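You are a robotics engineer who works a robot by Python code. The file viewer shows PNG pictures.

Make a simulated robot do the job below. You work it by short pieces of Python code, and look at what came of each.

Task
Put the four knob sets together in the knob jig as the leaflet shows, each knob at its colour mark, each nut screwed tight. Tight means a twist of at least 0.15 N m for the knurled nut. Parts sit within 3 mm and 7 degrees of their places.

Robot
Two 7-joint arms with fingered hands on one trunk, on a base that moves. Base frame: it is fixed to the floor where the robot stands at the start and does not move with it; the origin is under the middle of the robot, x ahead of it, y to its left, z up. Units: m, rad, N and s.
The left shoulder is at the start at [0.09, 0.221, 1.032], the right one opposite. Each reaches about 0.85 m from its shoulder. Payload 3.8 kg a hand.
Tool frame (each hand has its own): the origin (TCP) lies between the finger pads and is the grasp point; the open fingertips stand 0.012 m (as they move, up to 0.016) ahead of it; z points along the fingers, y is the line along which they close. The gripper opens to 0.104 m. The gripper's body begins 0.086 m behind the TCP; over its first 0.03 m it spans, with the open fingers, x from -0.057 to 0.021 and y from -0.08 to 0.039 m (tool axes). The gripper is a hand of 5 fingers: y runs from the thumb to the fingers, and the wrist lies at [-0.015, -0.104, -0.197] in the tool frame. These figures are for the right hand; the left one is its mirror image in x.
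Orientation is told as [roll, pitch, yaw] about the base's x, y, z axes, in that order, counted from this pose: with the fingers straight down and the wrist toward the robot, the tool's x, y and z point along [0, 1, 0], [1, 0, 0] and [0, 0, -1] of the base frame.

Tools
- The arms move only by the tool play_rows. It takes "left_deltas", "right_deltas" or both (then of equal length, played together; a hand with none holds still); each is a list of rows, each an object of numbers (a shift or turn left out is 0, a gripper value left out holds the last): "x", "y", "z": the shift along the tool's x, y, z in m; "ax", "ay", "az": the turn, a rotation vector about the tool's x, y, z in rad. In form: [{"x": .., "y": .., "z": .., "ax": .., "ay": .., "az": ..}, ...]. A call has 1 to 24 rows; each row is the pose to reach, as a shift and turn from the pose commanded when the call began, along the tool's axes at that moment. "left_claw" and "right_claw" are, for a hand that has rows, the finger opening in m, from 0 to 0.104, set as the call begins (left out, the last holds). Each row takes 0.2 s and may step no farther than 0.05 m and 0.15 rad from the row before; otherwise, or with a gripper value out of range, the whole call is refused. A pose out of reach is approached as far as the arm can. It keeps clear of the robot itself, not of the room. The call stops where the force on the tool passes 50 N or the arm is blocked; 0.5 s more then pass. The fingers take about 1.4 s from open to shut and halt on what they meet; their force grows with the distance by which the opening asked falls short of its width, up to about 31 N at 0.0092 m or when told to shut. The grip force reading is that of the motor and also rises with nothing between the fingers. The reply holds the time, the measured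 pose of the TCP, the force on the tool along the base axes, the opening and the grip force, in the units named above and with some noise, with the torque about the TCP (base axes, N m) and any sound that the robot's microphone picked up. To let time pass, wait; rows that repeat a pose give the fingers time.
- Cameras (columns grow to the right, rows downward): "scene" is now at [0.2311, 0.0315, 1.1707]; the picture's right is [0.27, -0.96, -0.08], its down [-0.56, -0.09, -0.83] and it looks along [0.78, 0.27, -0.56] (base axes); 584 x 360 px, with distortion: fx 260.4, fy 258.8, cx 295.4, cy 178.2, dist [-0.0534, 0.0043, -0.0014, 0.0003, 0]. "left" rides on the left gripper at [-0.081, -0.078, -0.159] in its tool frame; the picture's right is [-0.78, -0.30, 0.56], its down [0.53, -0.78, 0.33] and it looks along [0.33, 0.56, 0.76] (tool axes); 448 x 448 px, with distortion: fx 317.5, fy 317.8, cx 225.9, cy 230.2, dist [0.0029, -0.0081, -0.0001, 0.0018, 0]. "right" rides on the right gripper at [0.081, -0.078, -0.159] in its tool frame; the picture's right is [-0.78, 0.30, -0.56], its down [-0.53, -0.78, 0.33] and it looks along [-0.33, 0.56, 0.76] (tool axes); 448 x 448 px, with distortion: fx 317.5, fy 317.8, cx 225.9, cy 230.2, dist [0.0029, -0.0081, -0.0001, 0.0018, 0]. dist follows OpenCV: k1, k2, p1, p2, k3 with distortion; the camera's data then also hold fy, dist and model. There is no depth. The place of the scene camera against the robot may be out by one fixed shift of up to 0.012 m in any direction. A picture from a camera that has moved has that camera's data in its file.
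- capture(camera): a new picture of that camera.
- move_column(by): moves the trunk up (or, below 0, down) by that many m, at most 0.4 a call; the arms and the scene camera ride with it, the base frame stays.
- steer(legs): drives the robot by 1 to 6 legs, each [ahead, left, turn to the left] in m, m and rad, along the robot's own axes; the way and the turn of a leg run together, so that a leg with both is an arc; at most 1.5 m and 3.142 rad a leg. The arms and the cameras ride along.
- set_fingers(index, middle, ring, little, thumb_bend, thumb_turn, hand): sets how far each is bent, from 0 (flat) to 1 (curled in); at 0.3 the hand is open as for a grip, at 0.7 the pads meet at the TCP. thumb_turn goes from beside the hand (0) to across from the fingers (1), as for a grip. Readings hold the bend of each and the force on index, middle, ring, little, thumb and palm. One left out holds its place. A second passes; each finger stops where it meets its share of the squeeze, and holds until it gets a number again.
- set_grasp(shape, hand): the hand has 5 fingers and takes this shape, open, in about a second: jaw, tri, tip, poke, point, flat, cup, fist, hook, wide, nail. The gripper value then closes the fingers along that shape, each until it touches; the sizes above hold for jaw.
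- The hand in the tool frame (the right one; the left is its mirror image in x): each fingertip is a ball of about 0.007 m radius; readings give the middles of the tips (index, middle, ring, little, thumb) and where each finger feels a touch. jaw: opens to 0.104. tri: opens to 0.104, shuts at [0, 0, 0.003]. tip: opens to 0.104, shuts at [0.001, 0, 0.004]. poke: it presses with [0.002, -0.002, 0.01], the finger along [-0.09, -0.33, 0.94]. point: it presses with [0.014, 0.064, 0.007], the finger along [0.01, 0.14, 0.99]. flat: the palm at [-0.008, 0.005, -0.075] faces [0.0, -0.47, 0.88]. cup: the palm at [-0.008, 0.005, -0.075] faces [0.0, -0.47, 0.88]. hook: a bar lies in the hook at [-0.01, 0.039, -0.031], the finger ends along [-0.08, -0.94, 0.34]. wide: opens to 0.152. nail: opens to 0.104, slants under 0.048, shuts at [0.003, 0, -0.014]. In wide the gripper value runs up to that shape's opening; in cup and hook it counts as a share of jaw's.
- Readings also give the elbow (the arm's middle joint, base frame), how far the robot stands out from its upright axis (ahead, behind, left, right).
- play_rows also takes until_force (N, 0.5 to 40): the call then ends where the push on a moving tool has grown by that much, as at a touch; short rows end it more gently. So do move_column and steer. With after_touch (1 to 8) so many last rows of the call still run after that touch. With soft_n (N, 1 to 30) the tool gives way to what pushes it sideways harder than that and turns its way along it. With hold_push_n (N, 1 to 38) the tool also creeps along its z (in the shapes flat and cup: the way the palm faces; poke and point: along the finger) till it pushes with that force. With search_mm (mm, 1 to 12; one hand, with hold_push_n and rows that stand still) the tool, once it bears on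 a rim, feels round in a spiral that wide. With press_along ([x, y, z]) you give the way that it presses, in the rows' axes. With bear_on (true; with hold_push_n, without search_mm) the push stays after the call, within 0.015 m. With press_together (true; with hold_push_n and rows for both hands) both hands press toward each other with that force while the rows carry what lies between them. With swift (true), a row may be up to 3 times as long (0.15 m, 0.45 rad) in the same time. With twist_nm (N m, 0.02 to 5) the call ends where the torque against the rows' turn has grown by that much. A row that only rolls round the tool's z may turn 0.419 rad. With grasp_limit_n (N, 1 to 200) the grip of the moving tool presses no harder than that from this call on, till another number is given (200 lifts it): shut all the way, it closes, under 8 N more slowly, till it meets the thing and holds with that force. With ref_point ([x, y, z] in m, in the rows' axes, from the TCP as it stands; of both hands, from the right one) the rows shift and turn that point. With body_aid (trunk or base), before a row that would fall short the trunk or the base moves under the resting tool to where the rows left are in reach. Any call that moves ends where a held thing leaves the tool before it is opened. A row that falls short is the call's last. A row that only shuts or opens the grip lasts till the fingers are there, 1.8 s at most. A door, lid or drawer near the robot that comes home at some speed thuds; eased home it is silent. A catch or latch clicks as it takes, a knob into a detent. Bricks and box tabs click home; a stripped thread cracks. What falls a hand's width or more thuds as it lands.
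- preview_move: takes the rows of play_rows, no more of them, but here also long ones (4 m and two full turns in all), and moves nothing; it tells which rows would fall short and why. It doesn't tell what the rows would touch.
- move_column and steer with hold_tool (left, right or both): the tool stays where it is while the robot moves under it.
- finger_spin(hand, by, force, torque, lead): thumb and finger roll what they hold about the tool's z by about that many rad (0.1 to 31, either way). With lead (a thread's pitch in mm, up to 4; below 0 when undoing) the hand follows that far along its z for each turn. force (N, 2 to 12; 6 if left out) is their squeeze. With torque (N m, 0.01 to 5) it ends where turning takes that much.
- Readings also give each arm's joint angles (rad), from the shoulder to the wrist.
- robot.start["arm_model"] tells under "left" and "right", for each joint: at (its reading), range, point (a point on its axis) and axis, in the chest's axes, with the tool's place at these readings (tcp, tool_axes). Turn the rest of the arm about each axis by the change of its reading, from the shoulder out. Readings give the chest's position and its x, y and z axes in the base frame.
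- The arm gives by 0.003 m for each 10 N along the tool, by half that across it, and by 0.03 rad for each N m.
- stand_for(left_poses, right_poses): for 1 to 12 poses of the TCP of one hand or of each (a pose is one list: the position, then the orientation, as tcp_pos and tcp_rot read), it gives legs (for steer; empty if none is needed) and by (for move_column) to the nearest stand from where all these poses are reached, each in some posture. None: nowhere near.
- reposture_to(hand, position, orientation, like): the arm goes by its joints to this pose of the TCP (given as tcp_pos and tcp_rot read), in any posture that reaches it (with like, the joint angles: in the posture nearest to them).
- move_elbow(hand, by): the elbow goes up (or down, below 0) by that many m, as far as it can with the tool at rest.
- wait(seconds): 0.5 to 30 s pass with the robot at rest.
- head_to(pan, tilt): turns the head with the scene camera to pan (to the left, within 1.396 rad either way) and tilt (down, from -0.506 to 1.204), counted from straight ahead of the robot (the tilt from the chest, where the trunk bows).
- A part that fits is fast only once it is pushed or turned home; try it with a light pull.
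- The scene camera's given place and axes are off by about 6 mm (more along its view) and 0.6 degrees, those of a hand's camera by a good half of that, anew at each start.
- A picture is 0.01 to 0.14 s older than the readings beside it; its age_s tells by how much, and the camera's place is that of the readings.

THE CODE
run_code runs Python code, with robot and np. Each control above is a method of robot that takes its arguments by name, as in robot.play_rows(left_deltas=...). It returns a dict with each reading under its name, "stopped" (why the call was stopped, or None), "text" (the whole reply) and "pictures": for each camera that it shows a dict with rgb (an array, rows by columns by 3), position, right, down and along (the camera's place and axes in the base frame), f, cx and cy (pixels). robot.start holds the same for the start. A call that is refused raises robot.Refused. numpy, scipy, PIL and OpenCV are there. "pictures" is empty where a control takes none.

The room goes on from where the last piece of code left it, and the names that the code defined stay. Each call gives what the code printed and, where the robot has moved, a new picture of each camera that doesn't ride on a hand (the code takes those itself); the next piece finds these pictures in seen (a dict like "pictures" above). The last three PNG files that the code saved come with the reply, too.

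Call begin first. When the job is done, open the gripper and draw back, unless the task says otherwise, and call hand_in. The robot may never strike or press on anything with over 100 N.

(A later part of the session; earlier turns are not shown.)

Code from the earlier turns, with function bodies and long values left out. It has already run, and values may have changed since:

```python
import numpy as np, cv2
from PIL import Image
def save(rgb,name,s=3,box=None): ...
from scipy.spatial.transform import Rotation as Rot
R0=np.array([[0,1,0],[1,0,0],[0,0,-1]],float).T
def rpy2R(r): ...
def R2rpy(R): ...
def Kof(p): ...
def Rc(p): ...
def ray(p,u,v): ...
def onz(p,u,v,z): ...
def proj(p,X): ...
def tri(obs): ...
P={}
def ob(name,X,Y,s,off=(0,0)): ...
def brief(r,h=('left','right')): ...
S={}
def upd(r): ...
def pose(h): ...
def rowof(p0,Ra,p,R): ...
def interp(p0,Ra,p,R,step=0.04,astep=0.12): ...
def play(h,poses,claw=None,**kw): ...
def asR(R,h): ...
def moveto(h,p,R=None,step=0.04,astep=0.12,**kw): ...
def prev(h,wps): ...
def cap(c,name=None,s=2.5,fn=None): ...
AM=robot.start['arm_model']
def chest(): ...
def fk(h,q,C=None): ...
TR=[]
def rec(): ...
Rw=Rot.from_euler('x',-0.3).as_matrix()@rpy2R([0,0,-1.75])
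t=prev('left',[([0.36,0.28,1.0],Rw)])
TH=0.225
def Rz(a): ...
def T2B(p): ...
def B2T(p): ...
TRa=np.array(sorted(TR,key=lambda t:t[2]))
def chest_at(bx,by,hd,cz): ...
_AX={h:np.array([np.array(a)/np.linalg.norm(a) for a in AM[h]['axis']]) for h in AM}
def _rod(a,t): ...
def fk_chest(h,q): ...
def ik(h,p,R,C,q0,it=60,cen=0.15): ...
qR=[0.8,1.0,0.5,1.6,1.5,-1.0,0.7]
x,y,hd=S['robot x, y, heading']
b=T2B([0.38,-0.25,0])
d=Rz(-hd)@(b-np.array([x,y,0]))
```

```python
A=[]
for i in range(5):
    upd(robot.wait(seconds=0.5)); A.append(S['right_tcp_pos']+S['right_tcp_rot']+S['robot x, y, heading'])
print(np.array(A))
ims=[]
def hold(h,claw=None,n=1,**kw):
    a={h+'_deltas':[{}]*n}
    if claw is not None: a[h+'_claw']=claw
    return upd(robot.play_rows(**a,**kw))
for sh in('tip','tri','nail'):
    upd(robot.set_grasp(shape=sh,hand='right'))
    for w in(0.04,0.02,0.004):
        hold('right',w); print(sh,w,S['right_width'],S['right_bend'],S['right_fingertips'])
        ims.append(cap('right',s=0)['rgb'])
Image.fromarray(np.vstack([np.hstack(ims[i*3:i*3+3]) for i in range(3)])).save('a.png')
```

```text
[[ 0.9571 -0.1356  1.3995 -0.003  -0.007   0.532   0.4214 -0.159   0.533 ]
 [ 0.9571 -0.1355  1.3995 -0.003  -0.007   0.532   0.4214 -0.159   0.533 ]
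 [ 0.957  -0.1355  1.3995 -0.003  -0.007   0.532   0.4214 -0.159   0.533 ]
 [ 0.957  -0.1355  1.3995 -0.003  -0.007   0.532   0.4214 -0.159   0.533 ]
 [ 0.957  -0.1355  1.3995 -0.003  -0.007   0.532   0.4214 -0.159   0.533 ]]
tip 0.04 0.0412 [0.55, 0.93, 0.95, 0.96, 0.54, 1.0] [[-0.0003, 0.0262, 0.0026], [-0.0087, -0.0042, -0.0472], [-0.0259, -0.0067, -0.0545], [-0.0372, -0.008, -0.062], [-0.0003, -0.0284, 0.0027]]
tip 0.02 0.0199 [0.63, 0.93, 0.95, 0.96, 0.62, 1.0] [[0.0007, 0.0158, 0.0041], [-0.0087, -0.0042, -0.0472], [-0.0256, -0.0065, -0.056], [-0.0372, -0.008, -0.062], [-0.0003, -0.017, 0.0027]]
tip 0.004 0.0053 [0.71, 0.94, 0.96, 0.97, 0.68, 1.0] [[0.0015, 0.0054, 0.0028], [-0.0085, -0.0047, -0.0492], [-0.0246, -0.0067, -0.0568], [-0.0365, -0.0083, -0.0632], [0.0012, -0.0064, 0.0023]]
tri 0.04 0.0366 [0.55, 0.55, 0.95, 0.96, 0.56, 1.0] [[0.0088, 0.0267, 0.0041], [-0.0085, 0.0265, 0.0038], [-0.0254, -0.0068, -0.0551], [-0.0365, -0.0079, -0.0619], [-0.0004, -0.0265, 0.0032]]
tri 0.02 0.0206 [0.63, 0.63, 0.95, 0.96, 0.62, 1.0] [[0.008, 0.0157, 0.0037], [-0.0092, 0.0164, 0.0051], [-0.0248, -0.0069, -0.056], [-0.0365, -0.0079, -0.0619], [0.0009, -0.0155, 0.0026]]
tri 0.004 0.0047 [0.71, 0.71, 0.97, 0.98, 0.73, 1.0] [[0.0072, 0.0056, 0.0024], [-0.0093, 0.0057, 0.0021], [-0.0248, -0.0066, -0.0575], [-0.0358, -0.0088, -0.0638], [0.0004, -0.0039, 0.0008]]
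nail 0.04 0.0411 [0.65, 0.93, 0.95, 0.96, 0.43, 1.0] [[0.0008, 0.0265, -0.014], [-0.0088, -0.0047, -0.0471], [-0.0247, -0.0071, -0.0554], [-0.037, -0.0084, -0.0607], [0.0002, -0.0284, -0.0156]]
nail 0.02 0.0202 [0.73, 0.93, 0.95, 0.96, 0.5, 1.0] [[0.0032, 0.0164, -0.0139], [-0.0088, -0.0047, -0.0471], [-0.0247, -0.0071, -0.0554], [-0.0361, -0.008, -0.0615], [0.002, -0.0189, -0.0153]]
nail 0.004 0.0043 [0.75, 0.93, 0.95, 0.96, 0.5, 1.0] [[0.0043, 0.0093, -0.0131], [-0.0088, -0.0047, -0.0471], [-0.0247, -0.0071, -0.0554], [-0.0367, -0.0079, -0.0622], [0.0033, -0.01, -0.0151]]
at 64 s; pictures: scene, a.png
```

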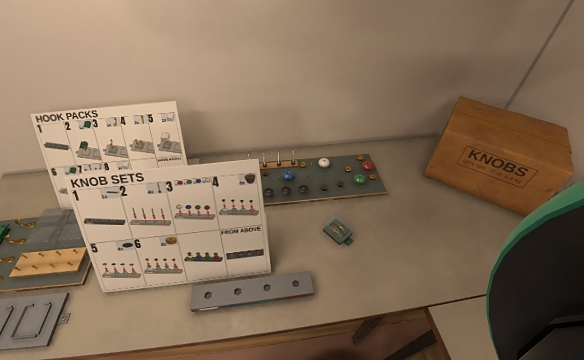

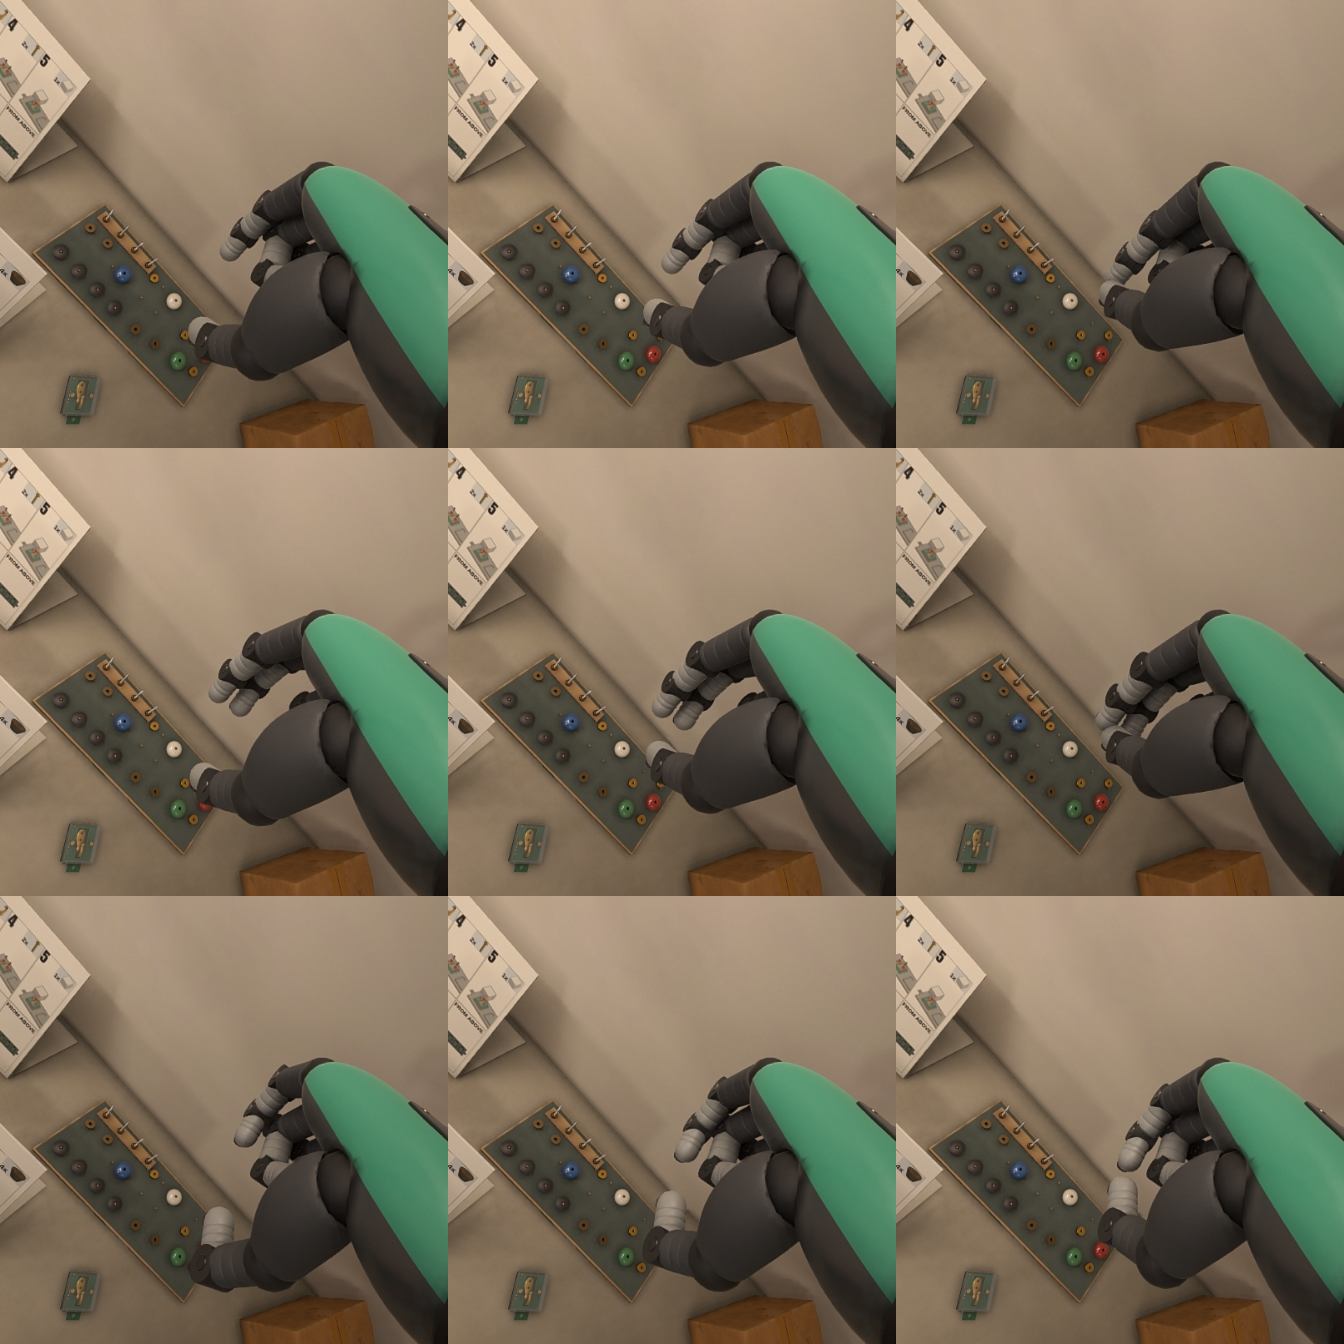

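```python
upd(robot.set_grasp(shape='tip',hand='right')); hold('right',0.004)
def cam_in_tool(p):
    t,R=p['tcp']; return R.T@(p['position']-t),R.T@Rc(p)
CT={'right':cam_in_tool(P['right6']),'left':cam_in_tool(P['left6'])}
print(CT)
def lookpose(h,target,dist,R,px):
    c,Rct=CT[h]; d=np.array([(px[0]-225.9)/317.5,(px[1]-230.2)/317.8,1]); d/=np.linalg.norm(d)
    return np.array(target)-R@(c+Rct@d*dist)
# obstacle distance in table frame
LEAF=dict(ub=0.775,zb=0.80,ut=0.925,zt=1.08,uback=1.0,v0=-0.25,v1=0.18); WALLU=1.20; ZT=0.81
def seg2(p,a,b):
    a=np.array(a);b=np.array(b); t=np.clip((p-a)@(b-a)/((b-a)@(b-a)),0,1); return np.linalg.norm(p-a-t*(b-a))
def d_leaf(X):
    u,v,z=B2T(X); L=LEAF; p=np.array([u,z])
    d=min(seg2(p,(L['ub'],L['zb']),(L['ut'],L['zt'])),seg2(p,(L['ut'],L['zt']),(L['uback'],L['zb'])))
    f=(z-L['zb'])/(L['zt']-L['zb'])
    if 0<=f<=1 and L['ub']+f*(L['ut']-L['ub'])<u<L['uback']+f*(L['ut']-L['uback']): d=0
    return float(np.hypot(d,max(0,L['v0']-v,v-L['v1'])))
HS=[((0,0.012,0.003),0.009),((0,-0.012,0.003),0.009),((0.005,0.03,-0.03),0.012),((0.005,0.035,-0.06),0.014),((-0.04,0.025,-0.06),0.016),((-0.015,0.025,-0.05),0.016),((0,-0.035,-0.04),0.016),((0,-0.04,-0.08),0.025),((-0.017,0.0,-0.10),0.042),((-0.017,-0.05,-0.13),0.045),((-0.015,-0.104,-0.197),0.055),((0.081,-0.078,-0.159),0.03)]
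def handpts(h,p,R):
    sg=np.array([1 if h=='right' else -1,1,1]); return [(p+R@(np.array(c)*sg),r) for c,r in HS]
def clr(h,p,R,elbow=None):
    pts=handpts(h,np.array(p),R)
    if elbow is not None:
        w=pts[10][0]; pts+=[(w+(np.array(elbow)-w)*t,0.058) for t in np.linspace(0,1,8)]
    return round(min(d_leaf(X)-r for X,r in pts),3),round(min(WALLU-B2T(X)[0]-r for X,r in pts),3),round(min(X[2]-ZT-r for X,r in pts),3)
def ori(yaw,pitch=0,roll=0): return Rz(TH+yaw)@Rot.from_euler('xy',[roll,pitch]).as_matrix()@R0
VW=[]
for tv,dist,yw,pt,rl,px in[((0.87,-0.12,0.97),0.33,0.3,-0.2,0,(150,150)),((0.85,-0.1,0.94),0.33,0.7,-0.2,0,(150,150)),((0.85,-0.1,0.94),0.36,1.1,0.0,-0.3,(140,170)),((0.85,-0.1,0.94),0.38,1.5,0.1,-0.45,(130,200)),((0.85,-0.1,0.94),0.40,1.2,0.3,0.0,(200,110)),((0.85,-0.12,0.94),0.36,0.4,0.1,0.2,(220,100)),((0.85,-0.12,0.94),0.33,0.0,0.0,0.35,(150,150)),((0.85,-0.12,0.94),0.40,0.6,0.35,0.1,(120,230)),((0.85,-0.15,0.9),0.33,0.5,0.1,0.0,(100,250))]:
    R=ori(yw,pt,rl); p=lookpose('right',T2B(tv),dist,R,px); VW.append((p,R))
    q,e,mg,pts=ik('right',p,R,chest(),S['right_joint angles'])
    print(B2T(p),clr('right',p,R,pts[3]),round(e,4),round(mg,2),prev('right',[(p,R)]).split('\n')[0])
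```

```text
{'right': (array([ 0.0814, -0.0778, -0.1585]), array([[-0.775 , -0.5363, -0.334 ],
       [ 0.2962, -0.7754,  0.5576],
       [-0.5581,  0.3332,  0.7599]])), 'left': (array([-0.0822, -0.0813, -0.1578]), array([[-0.7764,  0.5345,  0.3339],
       [-0.295 , -0.7764,  0.5569],
       [ 0.557 ,  0.334 ,  0.7604]]))}
[ 0.7487 -0.2383  1.0351] (0.115, np.float64(0.411), np.float64(0.211)) 0.025 0.0 right hand would fall short: row 1 (row 1: joint 1, 2 at its end (1 is at the shoulder); short by 0.011 m and 0.0 rad; another posture of the arm reaches the last pose; with body_aid the robot looks for a place from which the rows are in reach)
[ 0.7843 -0.2562  1.0051] (0.071, np.float64(0.364), np.float64(0.181)) 0.0 0.01 every row is in reach
[ 0.8165 -0.2352  1.0872] (0.083, np.float64(0.338), np.float64(0.265)) 0.0 0.17 every row is in reach
[ 0.8278 -0.1989  1.1285] (0.096, np.float64(0.344), np.float64(0.306)) 0.0 0.13 every row is in reach
[ 0.8325 -0.2995  1.0989] (0.068, np.float64(0.299), np.float64(0.273)) 0.0 0.26 every row is in reach
[ 0.6821 -0.2535  1.003 ] (0.147, np.float64(0.422), np.float64(0.18)) 0.0012 0.0 right hand would fall short: row 1 (row 1: joint 4 at its end (1 is at the shoulder); short by 0.151 m and 0.07 rad; another posture of the arm reaches the last pose; with body_aid the robot looks for a place from which the rows are in reach)
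[ 0.7151 -0.2246  1.0016] (0.124, np.float64(0.412), np.float64(0.18)) 0.0563 0.0 right hand would fall short: row 1 (row 1: joint 1, 2 at its end (1 is at the shoulder); short by 0.024 m and 0.017 rad; another posture of the arm reaches the last pose; with body_aid the robot looks for a place from which the rows are in reach)
[ 0.8711 -0.1935  1.1555] (0.073, np.float64(0.244), np.float64(0.33)) 0.0005 0.0 every row is in reach
[ 0.8563 -0.2183  1.0518] (0.021, np.float64(0.281), np.float64(0.229)) 0.0 0.03 every row is in reach
at 71 s; pictures: scene
```

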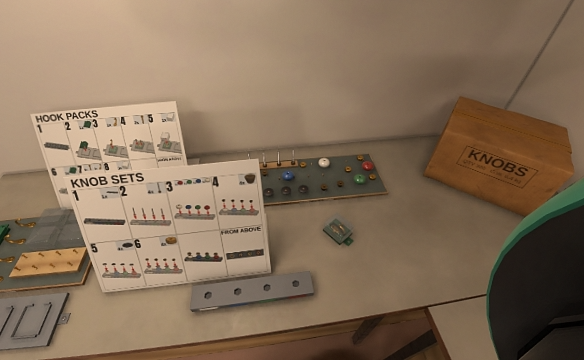

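```python
def pathclr(h,p,R):
    p0,Ra=pose(h); c=np.array([clr(h,a,b) for a,b in interp(p0,Ra,p,asR(R,h),0.015,0.06)]); return c.min(0)
def go(h,p,R=None,minc=(0.015,0.01,0.005),**kw):
    R=asR(R,h); p=np.array(p,float)
    c=pathclr(h,p,R)
    if (c<np.array(minc)).any(): raise Exception(f'clearance {c}')
    t=prev(h,[(p,R)])
    if not t.startswith('every'): raise Exception(t)
    r=moveto(h,p,R,**kw)
    if r['stopped']: raise Exception(r['stopped'])
    return r
CAL=[]
def shot(h='right',w=0.6):
    upd(robot.wait(seconds=w)); p=cap(h,s=0); p['q']=S[h+'_joint angles']; return p
for i in(7,4,3,2,1):
    go('right',*VW[i]); CAL.append(shot()); print(i,S['right_joint angles'],B2T(S['right_elbow']),S['chest position'])
def sheet(ps,fn='a.png',n=3,s=1):
    ims=[p['rgb'] if isinstance(p,dict) else p for p in ps]
    while len(ims)%n: ims.append(ims[0]*0)
    save(np.vstack([np.hstack(ims[i:i+n]) for i in range(0,len(ims),n)]),fn,s)
sheet(CAL,s=1.3); save(CAL[-1]['rgb'],'b.png',3)
```

```text
7 [-1.03, 2.569, 0.932, 1.663, 1.89, -0.944, 0.677] [ 0.718  -0.5149  1.4681] [0.4001, -0.171, 1.3542]
4 [-0.941, 2.251, 0.723, 1.97, 1.841, -0.784, -0.049] [ 0.6876 -0.6103  1.4515] [0.4, -0.1714, 1.354]
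3 [-0.899, 2.443, 0.761, 2.168, 1.126, -0.552, 0.342] [ 0.6992 -0.5619  1.4844] [0.4, -0.171, 1.354]
2 [-1.025, 2.307, 0.744, 2.255, 0.78, -0.707, 0.922] [ 0.6988 -0.5911  1.4485] [0.3985, -0.1719, 1.3547]
1 [-1.18, 2.314, 0.475, 2.311, -0.042, -0.787, 1.997] [ 0.7128 -0.592   1.4149] [0.4002, -0.1715, 1.3579]
at 82 s; pictures: scene, a.png, b.png
```

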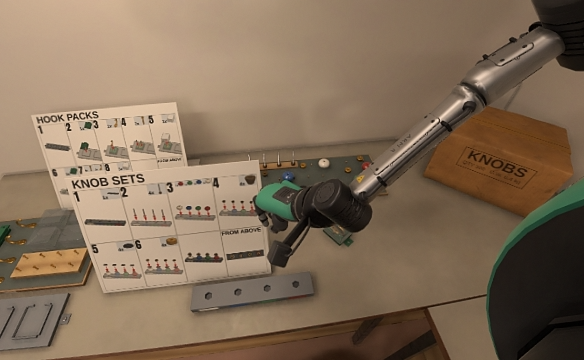

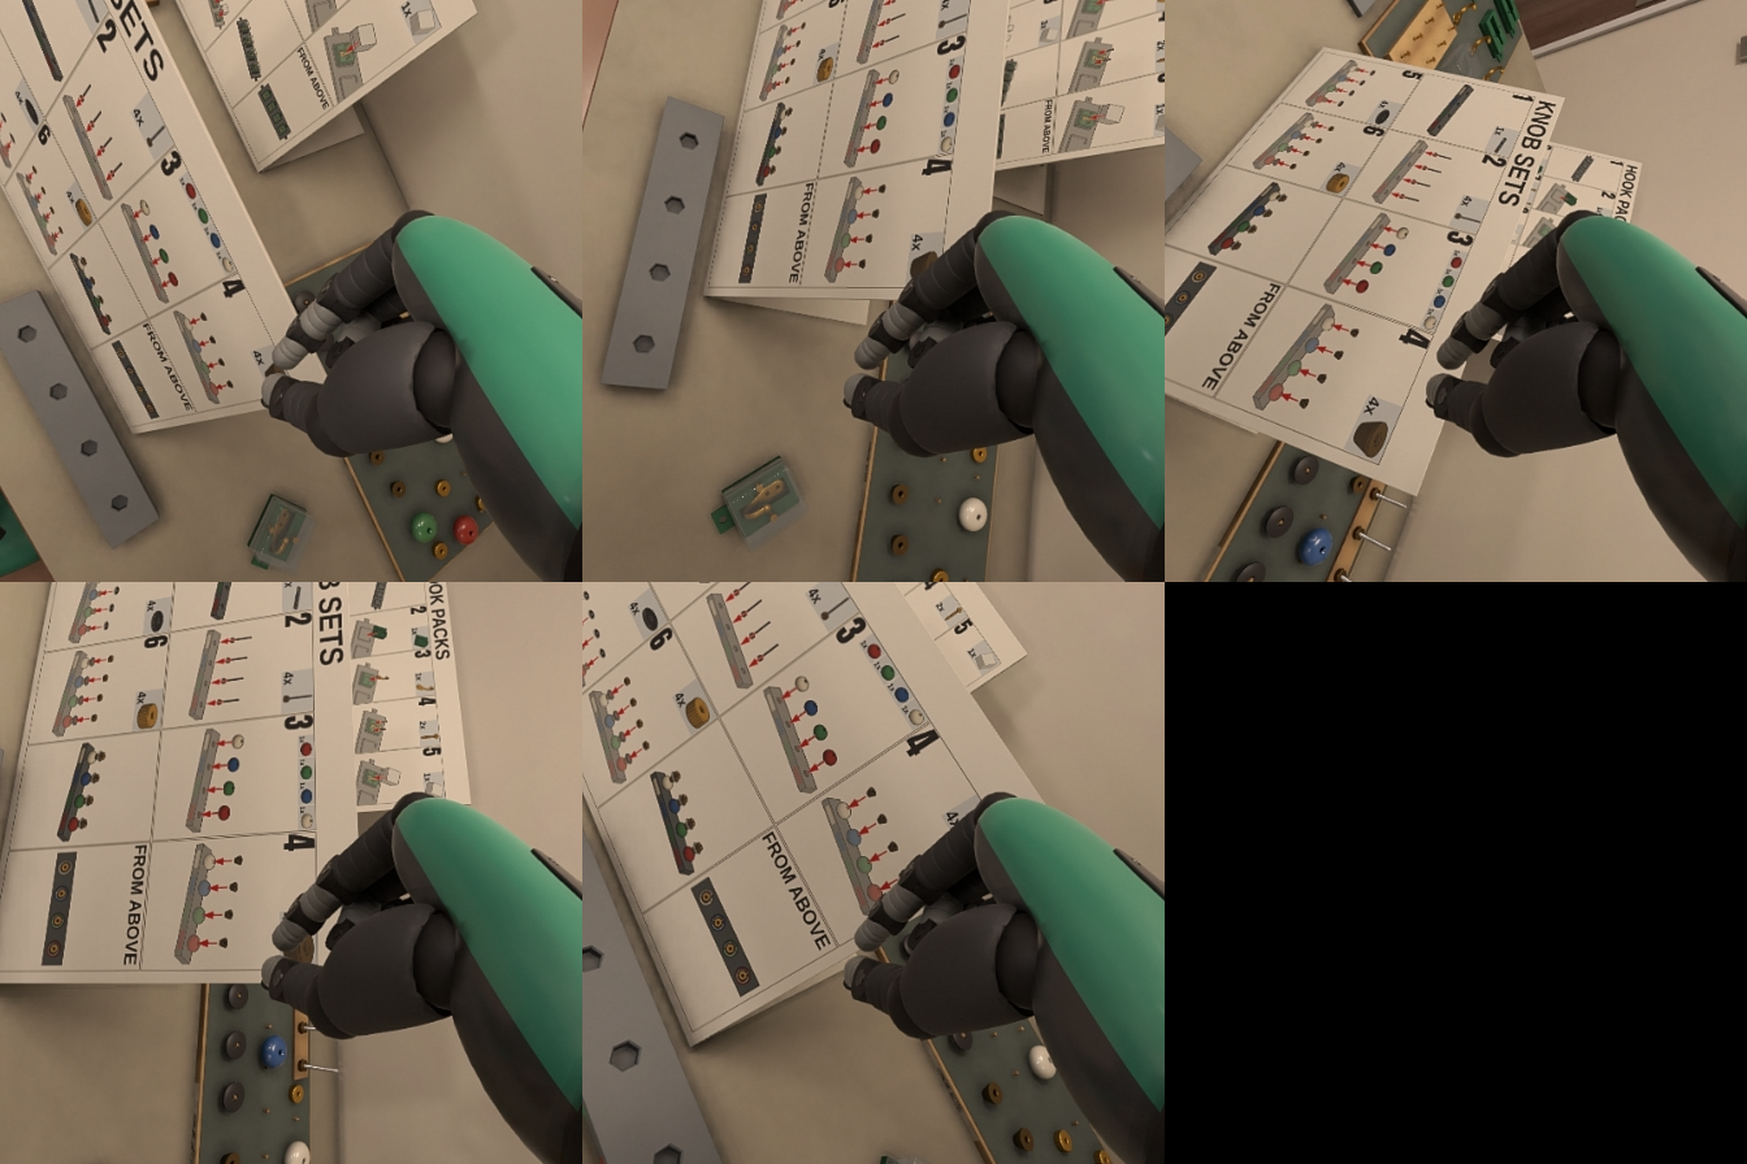

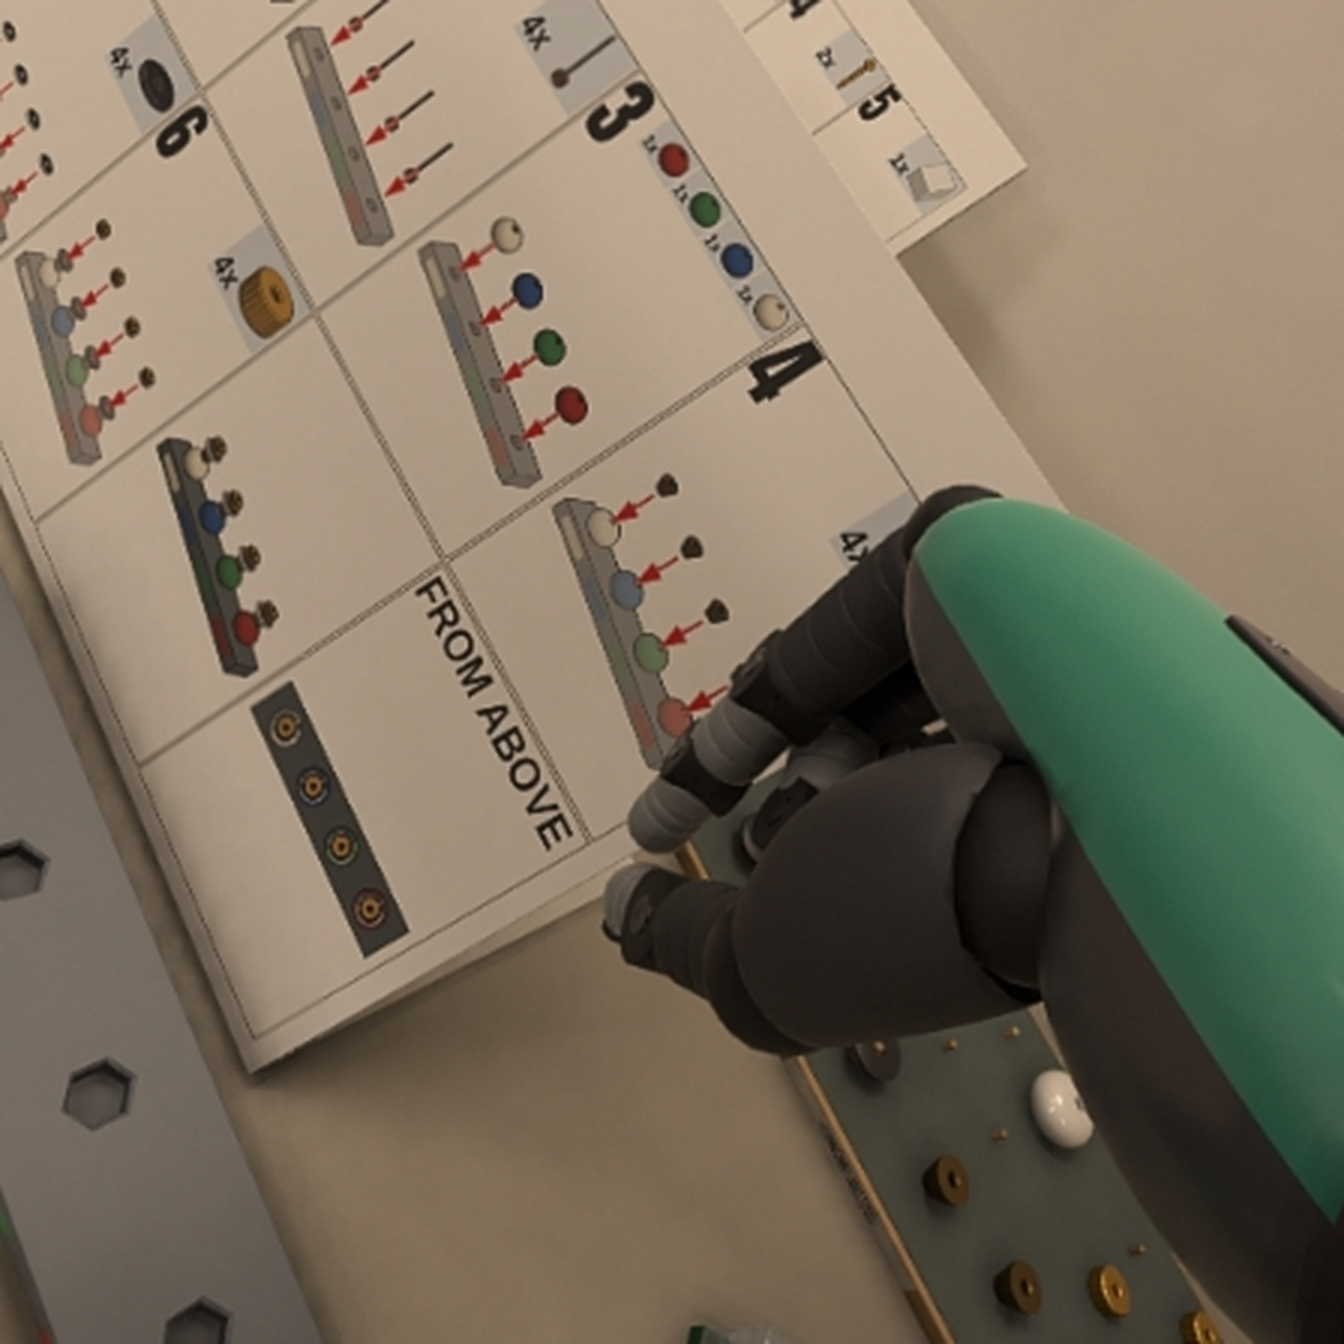

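```python
from scipy.optimize import least_squares
def handmask(h):
    m=np.full((448,448),255,np.uint8)
    poly=np.array([(195,275),(215,235),(290,160),(330,150),(448,215),(448,448),(390,448),(335,360),(255,365),(190,320)])
    if h=='left': poly[:,0]=450-poly[:,0]
    cv2.fillPoly(m,[poly.astype(np.int32)],0); return m
sift=cv2.SIFT_create(contrastThreshold=0.02)
def feats(p,h):
    g=cv2.resize(cv2.cvtColor(p['rgb'],cv2.COLOR_RGB2GRAY),None,fx=2,fy=2,interpolation=cv2.INTER_CUBIC)
    k,d=sift.detectAndCompute(g,cv2.resize(handmask(h),None,fx=2,fy=2)); return (np.array([a.pt for a in k])+.25)/2-.5,d
F=[feats(p,'right') for p in CAL]
pts=[]
for i in range(len(CAL)):
    for j in range(i+1,len(CAL)):
        for a,b in cv2.BFMatcher().knnMatch(F[i][1],F[j][1],k=2):
            if a.distance<0.75*b.distance:
                X,e=tri([(CAL[i],*F[i][0][a.queryIdx]),(CAL[j],*F[j][0][a.trainIdx])])
                if max(e)<0.003 and d_leaf(X)<0.03: pts.append(B2T(X))
pts=np.array(pts); print(len(pts))
f=least_squares(lambda c:pts[:,0]-(c[0]+c[1]*pts[:,1]+c[2]*(pts[:,2]-0.9)),[0.83,0,0.5],loss='cauchy',f_scale=0.003); print(f.x,np.median(abs(f.fun)))
PL=f.x
def rectify(p,h,PL,res=0.0005):
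    vv,zz=np.meshgrid(np.arange(0.19,-0.26,-res),np.arange(1.10,0.79,-res*0.88))
    X=np.stack([PL[0]+PL[1]*vv+PL[2]*(zz-0.9),vv,zz],-1)@Rz(TH).T
    uv=proj(p,X.reshape(-1,3)).reshape(*vv.shape,2).astype(np.float32)
    im=cv2.remap(p['rgb'],uv[...,0],uv[...,1],cv2.INTER_CUBIC)
    m=cv2.remap(handmask(h),uv[...,0],uv[...,1],cv2.INTER_NEAREST)
    return im,m,uv,X
RE=[rectify(p,'right',PL) for p in CAL]
sheet([r[0] for r in RE],n=3,s=0.7)
```

```text
928
[ 0.8048 -0.01    0.5823] 0.009224884507405162
at 82 s; pictures: a.png
```

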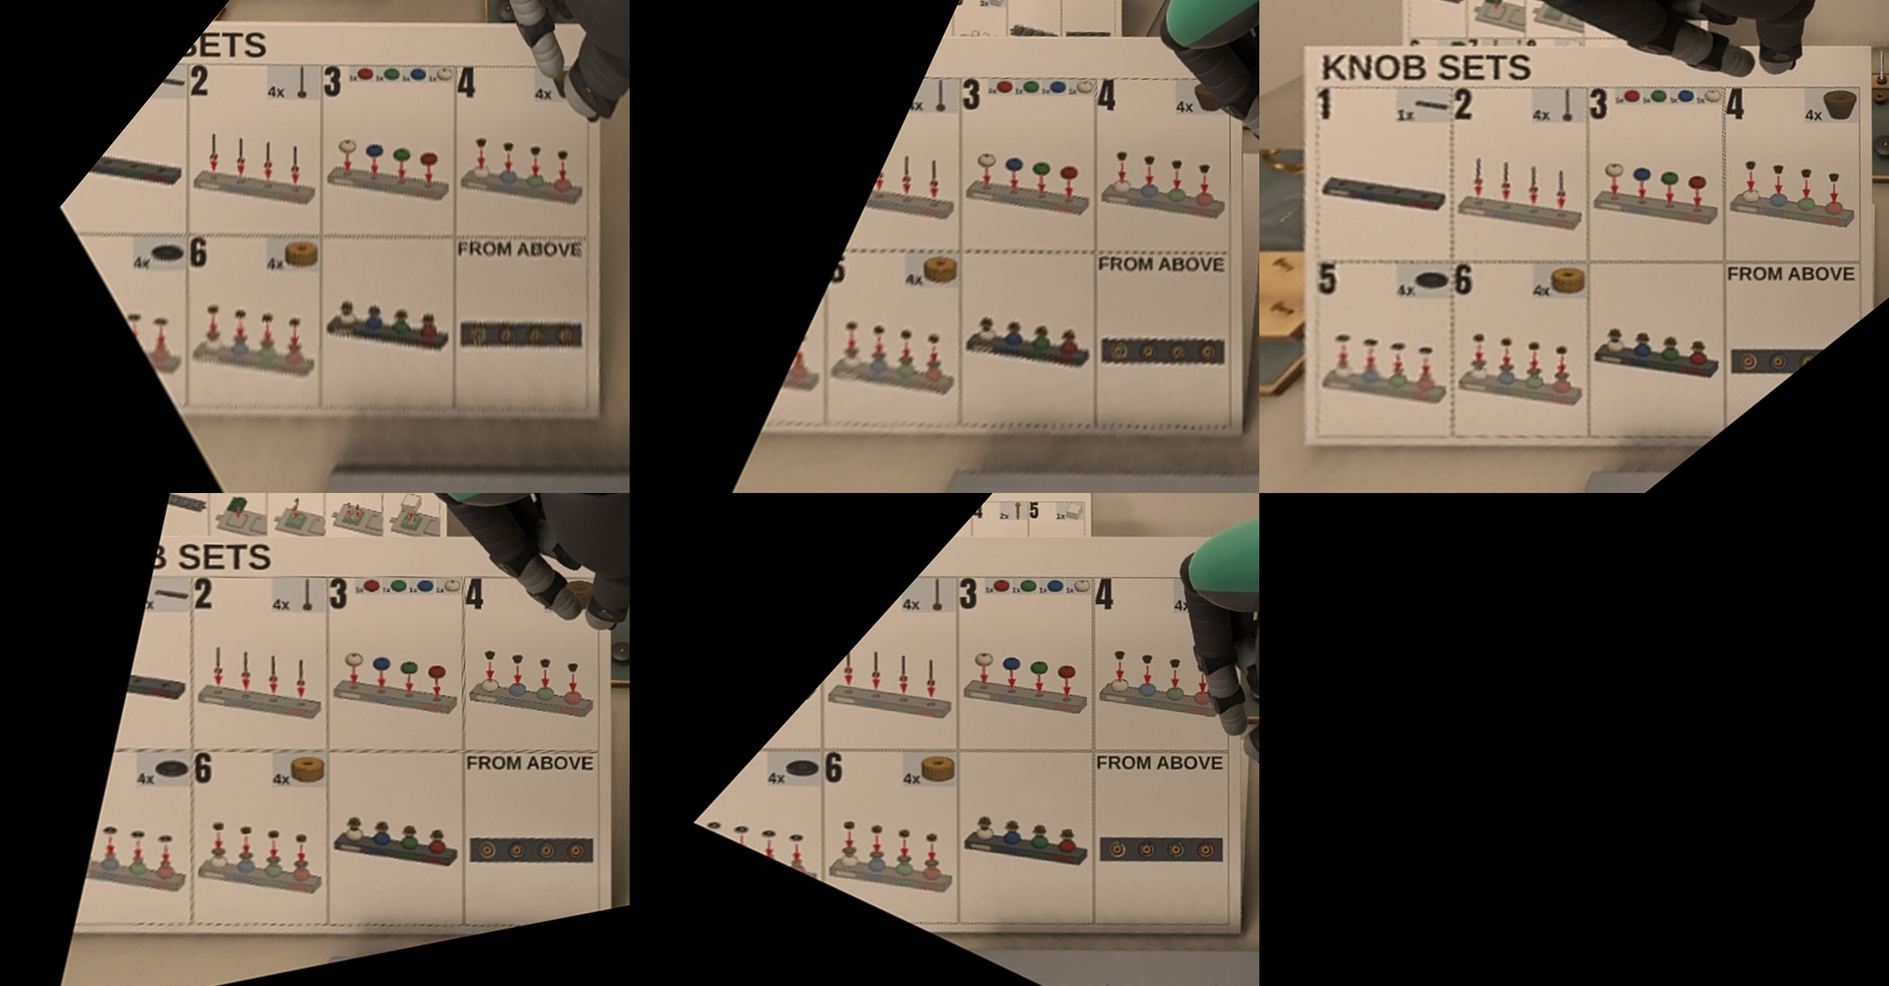

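```python
def corr(p,x):
    q=dict(p); R=Rc(p); q['position']=np.array(p['position'])+R@x[:3]; R2=R@Rot.from_rotvec(x[3:6]).as_matrix()
    q['right'],q['down'],q['along']=R2.T; return q
def rays(p,uv):
    n=cv2.undistortPoints(np.array(uv,float).reshape(-1,1,2),Kof(p),np.array(p['dist'],float))[:,0]
    return np.c_[n,np.ones(len(n))]@Rc(p).T
def onplane(p,uv,PL):
    d=rays(p,uv)@Rz(TH); o=B2T(p['position']); n=np.array([1,-PL[1],-PL[2]]); c=PL[0]-0.9*PL[2]
    t=(c-o@n)/(d@n); return (o+d*t[:,None])@Rz(TH).T
def matches(views,h,PL,xs,search=50):
    RE=[rectify(corr(p,x),hh,PL) for p,x,hh in zip(views,xs,h)]; G=[cv2.GaussianBlur(cv2.cvtColor(r[0],cv2.COLOR_RGB2GRAY),(0,0),1.2) for r in RE]
    M=[];W=22
    for i in range(len(views)):
        m=cv2.erode(RE[i][1],np.ones((2*W+1,2*W+1),np.uint8)); m[:90]=0; m[640:]=0; m[:,:70]=0; m[:,860:]=0
        c=cv2.goodFeaturesToTrack(G[i],120,0.08,22,mask=m,blockSize=9)
        if c is None: continue
        for j in range(i+1,len(views)):
            a=[];b=[]
            for x,y in c[:,0].astype(int):
                y0,x0=max(0,y-W-search),max(0,x-W-search)
                T=G[i][y-W:y+W+1,x-W:x+W+1]; I=G[j][y0:y+W+search+1,x0:x+W+search+1]
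                s=cv2.matchTemplate(I,T,cv2.TM_CCOEFF_NORMED); _,mx,_,(px,py)=cv2.minMaxLoc(s)
                if mx<0.88 or px in(0,s.shape[1]-1) or py in(0,s.shape[0]-1): continue
                dx=(s[py,px-1]-s[py,px+1])/(2*(s[py,px-1]-2*mx+s[py,px+1])); dy=(s[py-1,px]-s[py+1,px])/(2*(s[py-1,px]-2*mx+s[py+1,px]))
                X,Y=x0+px+dx+W,y0+py+dy+W
                if RE[j][1][int(Y)-W:int(Y)+W,int(X)-W:int(X)+W].min()==0: continue
                a.append(RE[i][2][y,x]); b.append([cv2.getRectSubPix(np.ascontiguousarray(RE[j][2][...,k]),(1,1),(float(X),float(Y)))[0,0] for k in(0,1)])
            if len(a)>3: M.append((i,j,np.array(a,float),np.array(b,float)))
    return M
def resid(z,M,views):
    V=[corr(p,z[:6]) for p in views]
    return np.concatenate([(proj(V[j],onplane(V[i],a,z[6:9]))-b).ravel() for i,j,a,b in M])
z=np.r_[np.zeros(6),PL]
for it,sr in enumerate((50,15,8)):
    M=matches(CAL,['right']*len(CAL),z[6:9],[z[:6]]*len(CAL),sr)
    f=least_squares(resid,z,args=(M,CAL),loss='cauchy',f_scale=1.0 if it==0 else 0.4,x_scale=0.01); z=f.x
    print(len(f.fun)//2,z,np.median(abs(f.fun)),np.sqrt(np.diag(np.linalg.inv(f.jac.T@f.jac)))*0.3)
k=0
for i,j,a,b in M:
    e=f.fun[k:k+2*len(a)].reshape(-1,2);k+=2*len(a); print(i,j,len(a),np.median(e,0),e.std(0))
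```

```text
706 [-0.0016  0.003   0.0012 -0.0056  0.0131 -0.0054  0.822  -0.0065  0.5729] 0.5052691674956051 [0.0002 0.0001 0.0001 0.0003 0.0004 0.0002 0.0001 0.0004 0.0006]
779 [-0.0022  0.0033  0.0014 -0.0047  0.0146 -0.0053  0.8221 -0.0074  0.571 ] 0.40785734529464435 [0.0002 0.0001 0.0001 0.0003 0.0004 0.0003 0.0001 0.0005 0.0007]
759 [-0.0021  0.0032  0.0014 -0.005   0.0144 -0.0055  0.8221 -0.0072  0.5713] 0.4122237733357821 [0.0002 0.0001 0.0001 0.0003 0.0004 0.0003 0.0001 0.0005 0.0007]
0 1 67 [-0.0079  0.0159] [0.2139 0.1803]
0 2 85 [ 0.2521 -0.1009] [0.2922 0.2341]
0 3 90 [-0.4474 -0.9361] [0.2464 0.2777]
0 4 70 [ 0.0338 -0.2681] [0.383  0.4104]
1 2 77 [0.2796 0.0904] [0.1913 0.2478]
1 3 78 [-0.4718 -0.8155] [0.0736 0.1476]
1 4 70 [ 0.0767 -0.3164] [0.2619 0.3665]
2 3 89 [-0.7694 -0.7411] [0.0983 0.1555]
2 4 61 [-0.2011 -0.1608] [0.2343 0.5662]
3 4 72 [1.0321 0.0535] [0.1715 0.3958]
at 82 s; pictures: none, as the robot has not moved
```

```python
XC={'right':z[:6].copy(),'left':np.zeros(6),'scene':np.zeros(6)}; PL=z[6:9].copy()
for p in CAL: print(cam_in_tool(p)[0],Rot.from_matrix(cam_in_tool(p)[1]@CT['right'][1].T).as_rotvec())
pw=T2B([0.85,-0.5,1.15]); Rw=ori(0.6)
go('right',pw,Rw); print(S['right_joint angles'],B2T(S['right_elbow']))
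q=np.array(S['right_joint angles']); 
for q0 in([q[0]+np.pi,np.pi-q[1],q[2]-np.pi,q[3],q[4],q[5],q[6]],[1.0,0.8,-0.8,1.8,0.8,-1,0.8],[1.0,0.8,0.8,1.8,-0.8,-1,0.8],[1.0,0.8,0.8,1.8,1.8,1,-1.8]):
    qq,e,mg,pts=ik('right',pw,Rw,chest(),q0); print(qq,round(e,4),round(mg,2),B2T(pts[3]))
```

```text
[ 0.0818 -0.0782 -0.1591] [0.0019 0.001  0.    ]
[ 0.0819 -0.0768 -0.1581] [0.0033 0.0006 0.0023]
[ 0.0818 -0.0782 -0.1571] [ 0.001  -0.0004 -0.0004]
[ 0.0797 -0.0785 -0.1592] [0.0026 0.0003 0.0024]
[ 0.0812 -0.0783 -0.1589] [ 0.0019 -0.0006  0.0023]
[-0.044, 2.529, -0.55, 2.203, 0.316, 0.202, 1.791] [ 0.546  -0.619   1.5811]
[ 1.839   1.8495 -1.8215  2.1894 -1.6635  0.9715  3.002 ] 0.0508 0.0 [ 0.4944 -0.7465  1.3342]
[ 0.7658  1.9259 -0.9252  2.1921  1.6684 -0.6746  0.0616] 0.0 0.32 [ 0.4991 -0.7381  1.4248]
[-0.2946  0.9513  0.5984  2.192   1.2102 -1.4295 -0.0505] 0.0 0.32 [ 0.5075 -0.6992  1.1988]
[ 2.2963 -0.307   2.1963  2.192   1.7969  1.2033  0.9958] 0.0 0.09 [ 0.6509 -0.3267  1.5312]
at 84 s; pictures: scene
```

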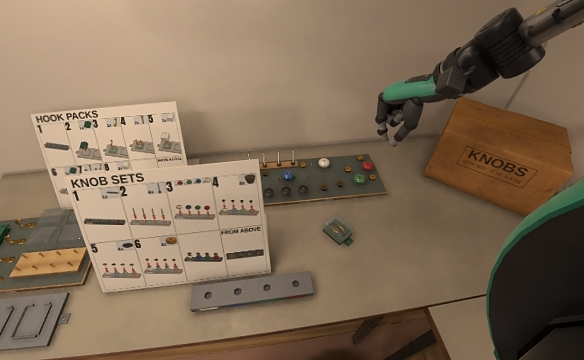

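```python
cm=np.mean([cam_in_tool(p)[0] for p in CAL],0); Rm=Rot.from_matrix([cam_in_tool(p)[1] for p in CAL]).mean().as_matrix()
def fromtcp(p,a=1.0):
    q=dict(p); t,R=p['tcp']; pos=t+R@cm; RR=R@Rm
    q['position']=p['position']+(pos-p['position'])*a
    R1=Rot.from_matrix(Rc(p)); q['right'],q['down'],q['along']=(Rot.from_rotvec(a*(Rot.from_matrix(RR)*R1.inv()).as_rotvec())*R1).as_matrix().T; return q
for a in(0,0.5,1):
    V=[fromtcp(p,a) for p in CAL]
    f=least_squares(resid,z,args=(M,V),loss='cauchy',f_scale=0.6,x_scale=0.01); print(a,f.x,np.median(abs(f.fun)),np.sqrt(np.mean(np.minimum(f.fun**2,9))))
for i in range(4):
    p=robot.capture(camera='right')['pictures']['right']; upd(robot.wait(seconds=0.5)); print(p['position'],p['along'],p['age_s'],S['right_tcp_pos'],S['right_tcp_rot'],S['chest position'],S['right_joint angles'])
for i in range(4):
    hold('right'); p=robot.capture(camera='right')['pictures']['right']; print(p['position'],p['along'],p['age_s'],S['right_tcp_pos'],S['right_tcp_rot'],S['chest position'],S['right_joint angles'])
```

```text
0 [-0.0019  0.003   0.0012 -0.0055  0.014  -0.0056  0.8221 -0.0068  0.5721] 0.4113667881614731 0.5652302116037813
0.5 [-0.0001  0.0041  0.0024 -0.0021  0.0076 -0.0045  0.8221 -0.0065  0.5781] 0.13941361363204408 0.2327855394722234
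1 [ 0.0011  0.0056  0.0039  0.0021  0.0023 -0.0028  0.8222 -0.0078  0.5818] 0.358137453645611 0.5735561932043078
[ 0.8254 -0.3002  1.3095] [ 0.6234  0.1799 -0.7609] 0.031 [0.938, -0.2979, 1.1504] [-0.005, 0.004, 0.83] [0.3997, -0.1721, 1.3552] [-0.045, 2.532, -0.548, 2.203, 0.316, 0.201, 1.791]
[ 0.8249 -0.3     1.3088] [ 0.6216  0.1793 -0.7626] 0.041 [0.9381, -0.2978, 1.1503] [-0.005, 0.004, 0.83] [0.3998, -0.172, 1.3552] [-0.045, 2.532, -0.548, 2.204, 0.316, 0.201, 1.791]
[ 0.825  -0.2998  1.3087] [ 0.6216  0.179  -0.7626] 0.017 [0.9381, -0.2979, 1.1502] [-0.005, 0.004, 0.83] [0.3998, -0.1721, 1.3552] [-0.045, 2.531, -0.548, 2.204, 0.316, 0.201, 1.791]
[ 0.825  -0.2999  1.3087] [ 0.6216  0.1791 -0.7626] 0.026 [0.9381, -0.2979, 1.1502] [-0.005, 0.004, 0.83] [0.3998, -0.1721, 1.3552] [-0.045, 2.531, -0.548, 2.204, 0.316, 0.201, 1.791]
[ 0.825  -0.2999  1.3087] [ 0.6217  0.1792 -0.7625] 0.045 [0.9381, -0.2979, 1.1503] [-0.005, 0.004, 0.83] [0.3998, -0.1721, 1.3552] [-0.045, 2.531, -0.548, 2.204, 0.316, 0.201, 1.791]
[ 0.825  -0.2999  1.3087] [ 0.6217  0.1792 -0.7625] 0.045 [0.9381, -0.2979, 1.1502] [-0.005, 0.004, 0.83] [0.3998, -0.1721, 1.3552] [-0.045, 2.531, -0.548, 2.204, 0.316, 0.201, 1.791]
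[ 0.825  -0.2999  1.3087] [ 0.6217  0.1792 -0.7625] 0.044 [0.9381, -0.2979, 1.1503] [-0.005, 0.004, 0.83] [0.3998, -0.1721, 1.3552] [-0.045, 2.531, -0.548, 2.204, 0.316, 0.201, 1.791]
[ 0.825  -0.2999  1.3087] [ 0.6217  0.1792 -0.7625] 0.044 [0.9381, -0.2979, 1.1503] [-0.005, 0.004, 0.83] [0.3998, -0.1721, 1.3552] [-0.045, 2.531, -0.548, 2.204, 0.316, 0.201, 1.791]
at 88 s; pictures: scene
```

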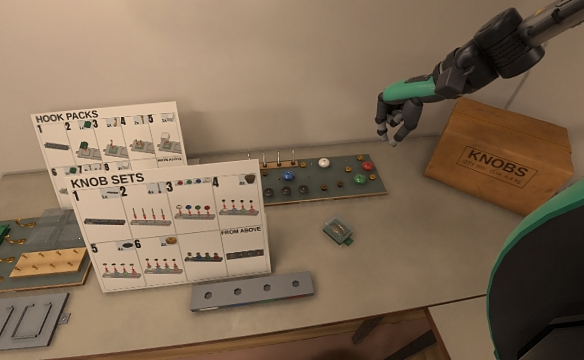

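```python
r=upd(robot.reposture_to(hand='right',position=list(map(float,pw)),orientation=list(map(float,R2rpy(Rw))),like=[-0.29,1.0,0.6,2.19,1.21,-1.43,-0.05])); brief(r); print(S['right_joint angles'],B2T(S['right_elbow']))
CM={'right':(cm,Rm)}
def avgcam(p,h='right'):
    q=dict(p); t,R=p['tcp']; c,Rr=CM[h]
    q['position']=(p['position']+t+R@c)/2
    q['right'],q['down'],q['along']=Rot.from_matrix([Rc(p),R@Rr]).mean().as_matrix().T; return q
f=least_squares(resid,z,args=(M,[avgcam(p) for p in CAL]),loss='cauchy',f_scale=0.6,x_scale=0.01); z=f.x; XC['right']=z[:6].copy(); PL=z[6:9].copy()
def C(p,h='right'): return corr(avgcam(p,h),XC[h])
p=C(CAL[-1])
print('leaf br',B2T(onplane(p,[((251+.5)/3-.5,(1073+.5)/3-.5)],PL)[0]))
p=C(CAL[2])
print('leaf tr',B2T(onplane(p,[((1417-1165)/1.3,495/1.3)],PL)[0]),'tl',B2T(onplane(p,[((1565-1165)/1.3,97/1.3)],PL)[0]))
def o2(i,X,Y): return (C(CAL[i]),(X-582.4*(i%3)+.5)/1.3-.5,(Y-582.4*(i//3)+.5)/1.3-.5)
for nm,o in dict(w=[o2(0,26,333),o2(1,689,140)],b=[o2(0,58,391),o2(1,674,204)],g=[o2(0,89,447),o2(1,659,271),o2(4,625,1055)],r=[o2(0,119,502),o2(1,644,343)],back=[o2(1,866,324),(C(P['right6']),112/2.5,728/2.5)],wk=[o2(1,973,514),(C(P['right6']),435/2.5,752/2.5)]).items():
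    X,e=tri(o); print(nm,B2T(X),e)
```

```text
t 91.0 stopped None
left [0.5442, 0.2949, 1.332] [-0.001, 0.004, 0.027] F [0.8, 0.3, 0.5] M [0.0, -0.02, -0.03] w 0.1039 ff 0.1 elbow [0.1344, 0.2549, 1.4135]
right [0.9398, -0.2981, 1.1508] [0.0, -0.006, 0.825] F [-0.5, -0.2, 0.7] M [0.01, 0.03, 0.0] w 0.0033 ff 0.1 elbow [0.6495, -0.5672, 1.1962]
base [0.4214, -0.159, 0.533] chest [0.3997, -0.1708, 1.3547] [0.8637, 0.504, -0.0038] out [0.42, 0.381, 0.576, 0.539] trunk [-0.424, 0.032]
[-0.304, 0.948, 0.614, 2.197, 1.216, -1.429, -0.054] [ 0.5066 -0.6978  1.1962]
leaf br [ 0.7705 -0.2507  0.8079]
leaf tr [ 0.9201 -0.2481  1.0668] tl [0.9168 0.172  1.0658]
w [ 0.726  -0.0968  0.8209] [0.0004, 0.0004]
b [ 0.7264 -0.1671  0.8205] [0.0001, 0.0001]
g [ 0.7272 -0.237   0.8213] [0.0003, 0.0005, 0.0002]
r [ 0.7281 -0.307   0.8215] [0.0001, 0.0001]
back [ 0.9529 -0.251   0.8262] [0.001, 0.001]
wk [ 1.1407 -0.467   0.8278] [0.0005, 0.0005]
at 91 s; pictures: scene
```

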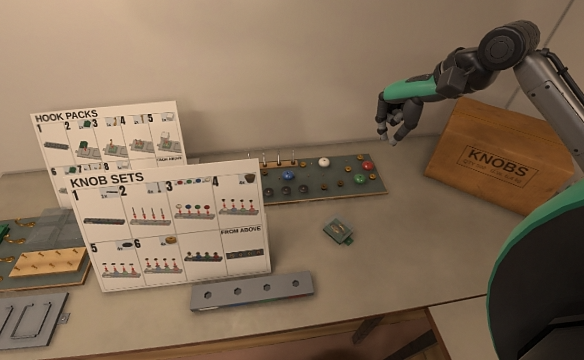

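```python
LEAF=dict(ub=0.767,zb=0.803,ut=0.921,zt=1.068,uback=0.965,v0=-0.253,v1=0.175); WALLU=1.185; ZT=0.803
def col(cz,**kw):
    # by trunk travel: 0 lowest .. 0.456 highest
    by=cz+S['trunk travel left (down, up)'][0]
    if abs(by)>0.004:
        r=upd(robot.move_column(by=float(by),**kw))
        if r['stopped']: raise Exception(r['stopped'])
go('right',T2B([0.92,-0.5,1.2]),ori(0.6))
col(0.20); brief(S)
VW=[]
for tv,dist,yw,pt,rl,px in[((1.09,-0.55,0.82),0.30,0.6,0.15,0,(130,230)),((1.09,-0.55,0.82),0.30,1.3,0.1,0,(150,210)),((1.09,-0.55,0.82),0.28,0.0,0.25,0.1,(130,250)),((1.09,-0.40,0.82),0.30,0.3,0.2,0.1,(130,230)),((1.09,-0.40,0.82),0.30,1.2,0.1,0.0,(130,230)),((1.1,-0.27,0.82),0.30,1.2,0.1,0.0,(140,200)),((1.1,-0.27,0.82),0.30,0.7,0.3,0.1,(130,230)),((1.12,-0.27,0.82),0.26,0.9,0.1,0.0,(140,220))]:
    R=ori(yw,pt,rl); p=lookpose('right',T2B(tv),dist,R,px); VW.append((p,R))
    q,e,mg,pts=ik('right',p,R,chest(),S['right_joint angles'])
    print(B2T(p),clr('right',p,R,pts[3]),round(e,4),round(mg,2),prev('right',[(p,R)]).split('\n')[0])
```

```text
t 95.4 stopped None
left [0.5425, 0.2935, 1.1081] [0.001, 0.001, 0.027] F [0.3, -0.3, -0.3] M [0.02, -0.04, -0.01] w 0.1039 ff 0.0 elbow [0.1374, 0.2374, 1.1865]
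right [1.0086, -0.2813, 0.9754] [0.003, 0.002, 0.827] F [-0.2, 0.0, 0.5] M [0.02, -0.02, -0.01] w 0.0033 ff 0.1 elbow [0.7338, -0.5339, 0.9885]
base [0.4214, -0.1591, 0.533] chest [0.4402, -0.1473, 1.1266] [0.8512, 0.4967, -0.1695] out [0.488, 0.381, 0.56, 0.552] trunk [-0.2, 0.256]
[ 1.0868 -0.6161  0.9354] (0.307, np.float64(0.032), np.float64(0.119)) 0.0 0.57 every row is in reach
[ 1.1179 -0.6287  0.9228] (0.286, np.float64(0.004), np.float64(0.107)) 0.0518 0.0 right hand would fall short: row 1 (row 1: the arm is stretched; short by 0.037 m and 0.105 rad; no clear posture reaches the last pose from here; it does with the base 0.071 m ahead and -0.071 to the left; it does with the tool turned by [-0.017, -0.524, 0.052] rad about the base axes; with body_aid the robot looks for a place from which the rows are in reach)
[ 1.0789 -0.605   0.9162] (0.284, np.float64(0.04), np.float64(0.098)) 0.0 0.59 every row is in reach
[ 1.0749 -0.4709  0.9315] (0.167, np.float64(0.042), np.float64(0.114)) 0.0 0.59 every row is in reach
[ 1.1226 -0.4617  0.9332] (0.227, np.float64(-0.002), np.float64(0.117)) 0.0 0.46 every row is in reach
[ 1.1303 -0.3582  0.9227] (0.145, np.float64(-0.01), np.float64(0.107)) 0.0 0.49 every row is in reach
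[ 1.1224 -0.3339  0.9345] (0.122, np.float64(-0.019), np.float64(0.116)) 0.0 0.45 every row is in reach
[ 1.137  -0.3362  0.8918] (0.108, np.float64(-0.019), np.float64(0.076)) 0.0 0.7 every row is in reach
at 95 s; pictures: scene
```

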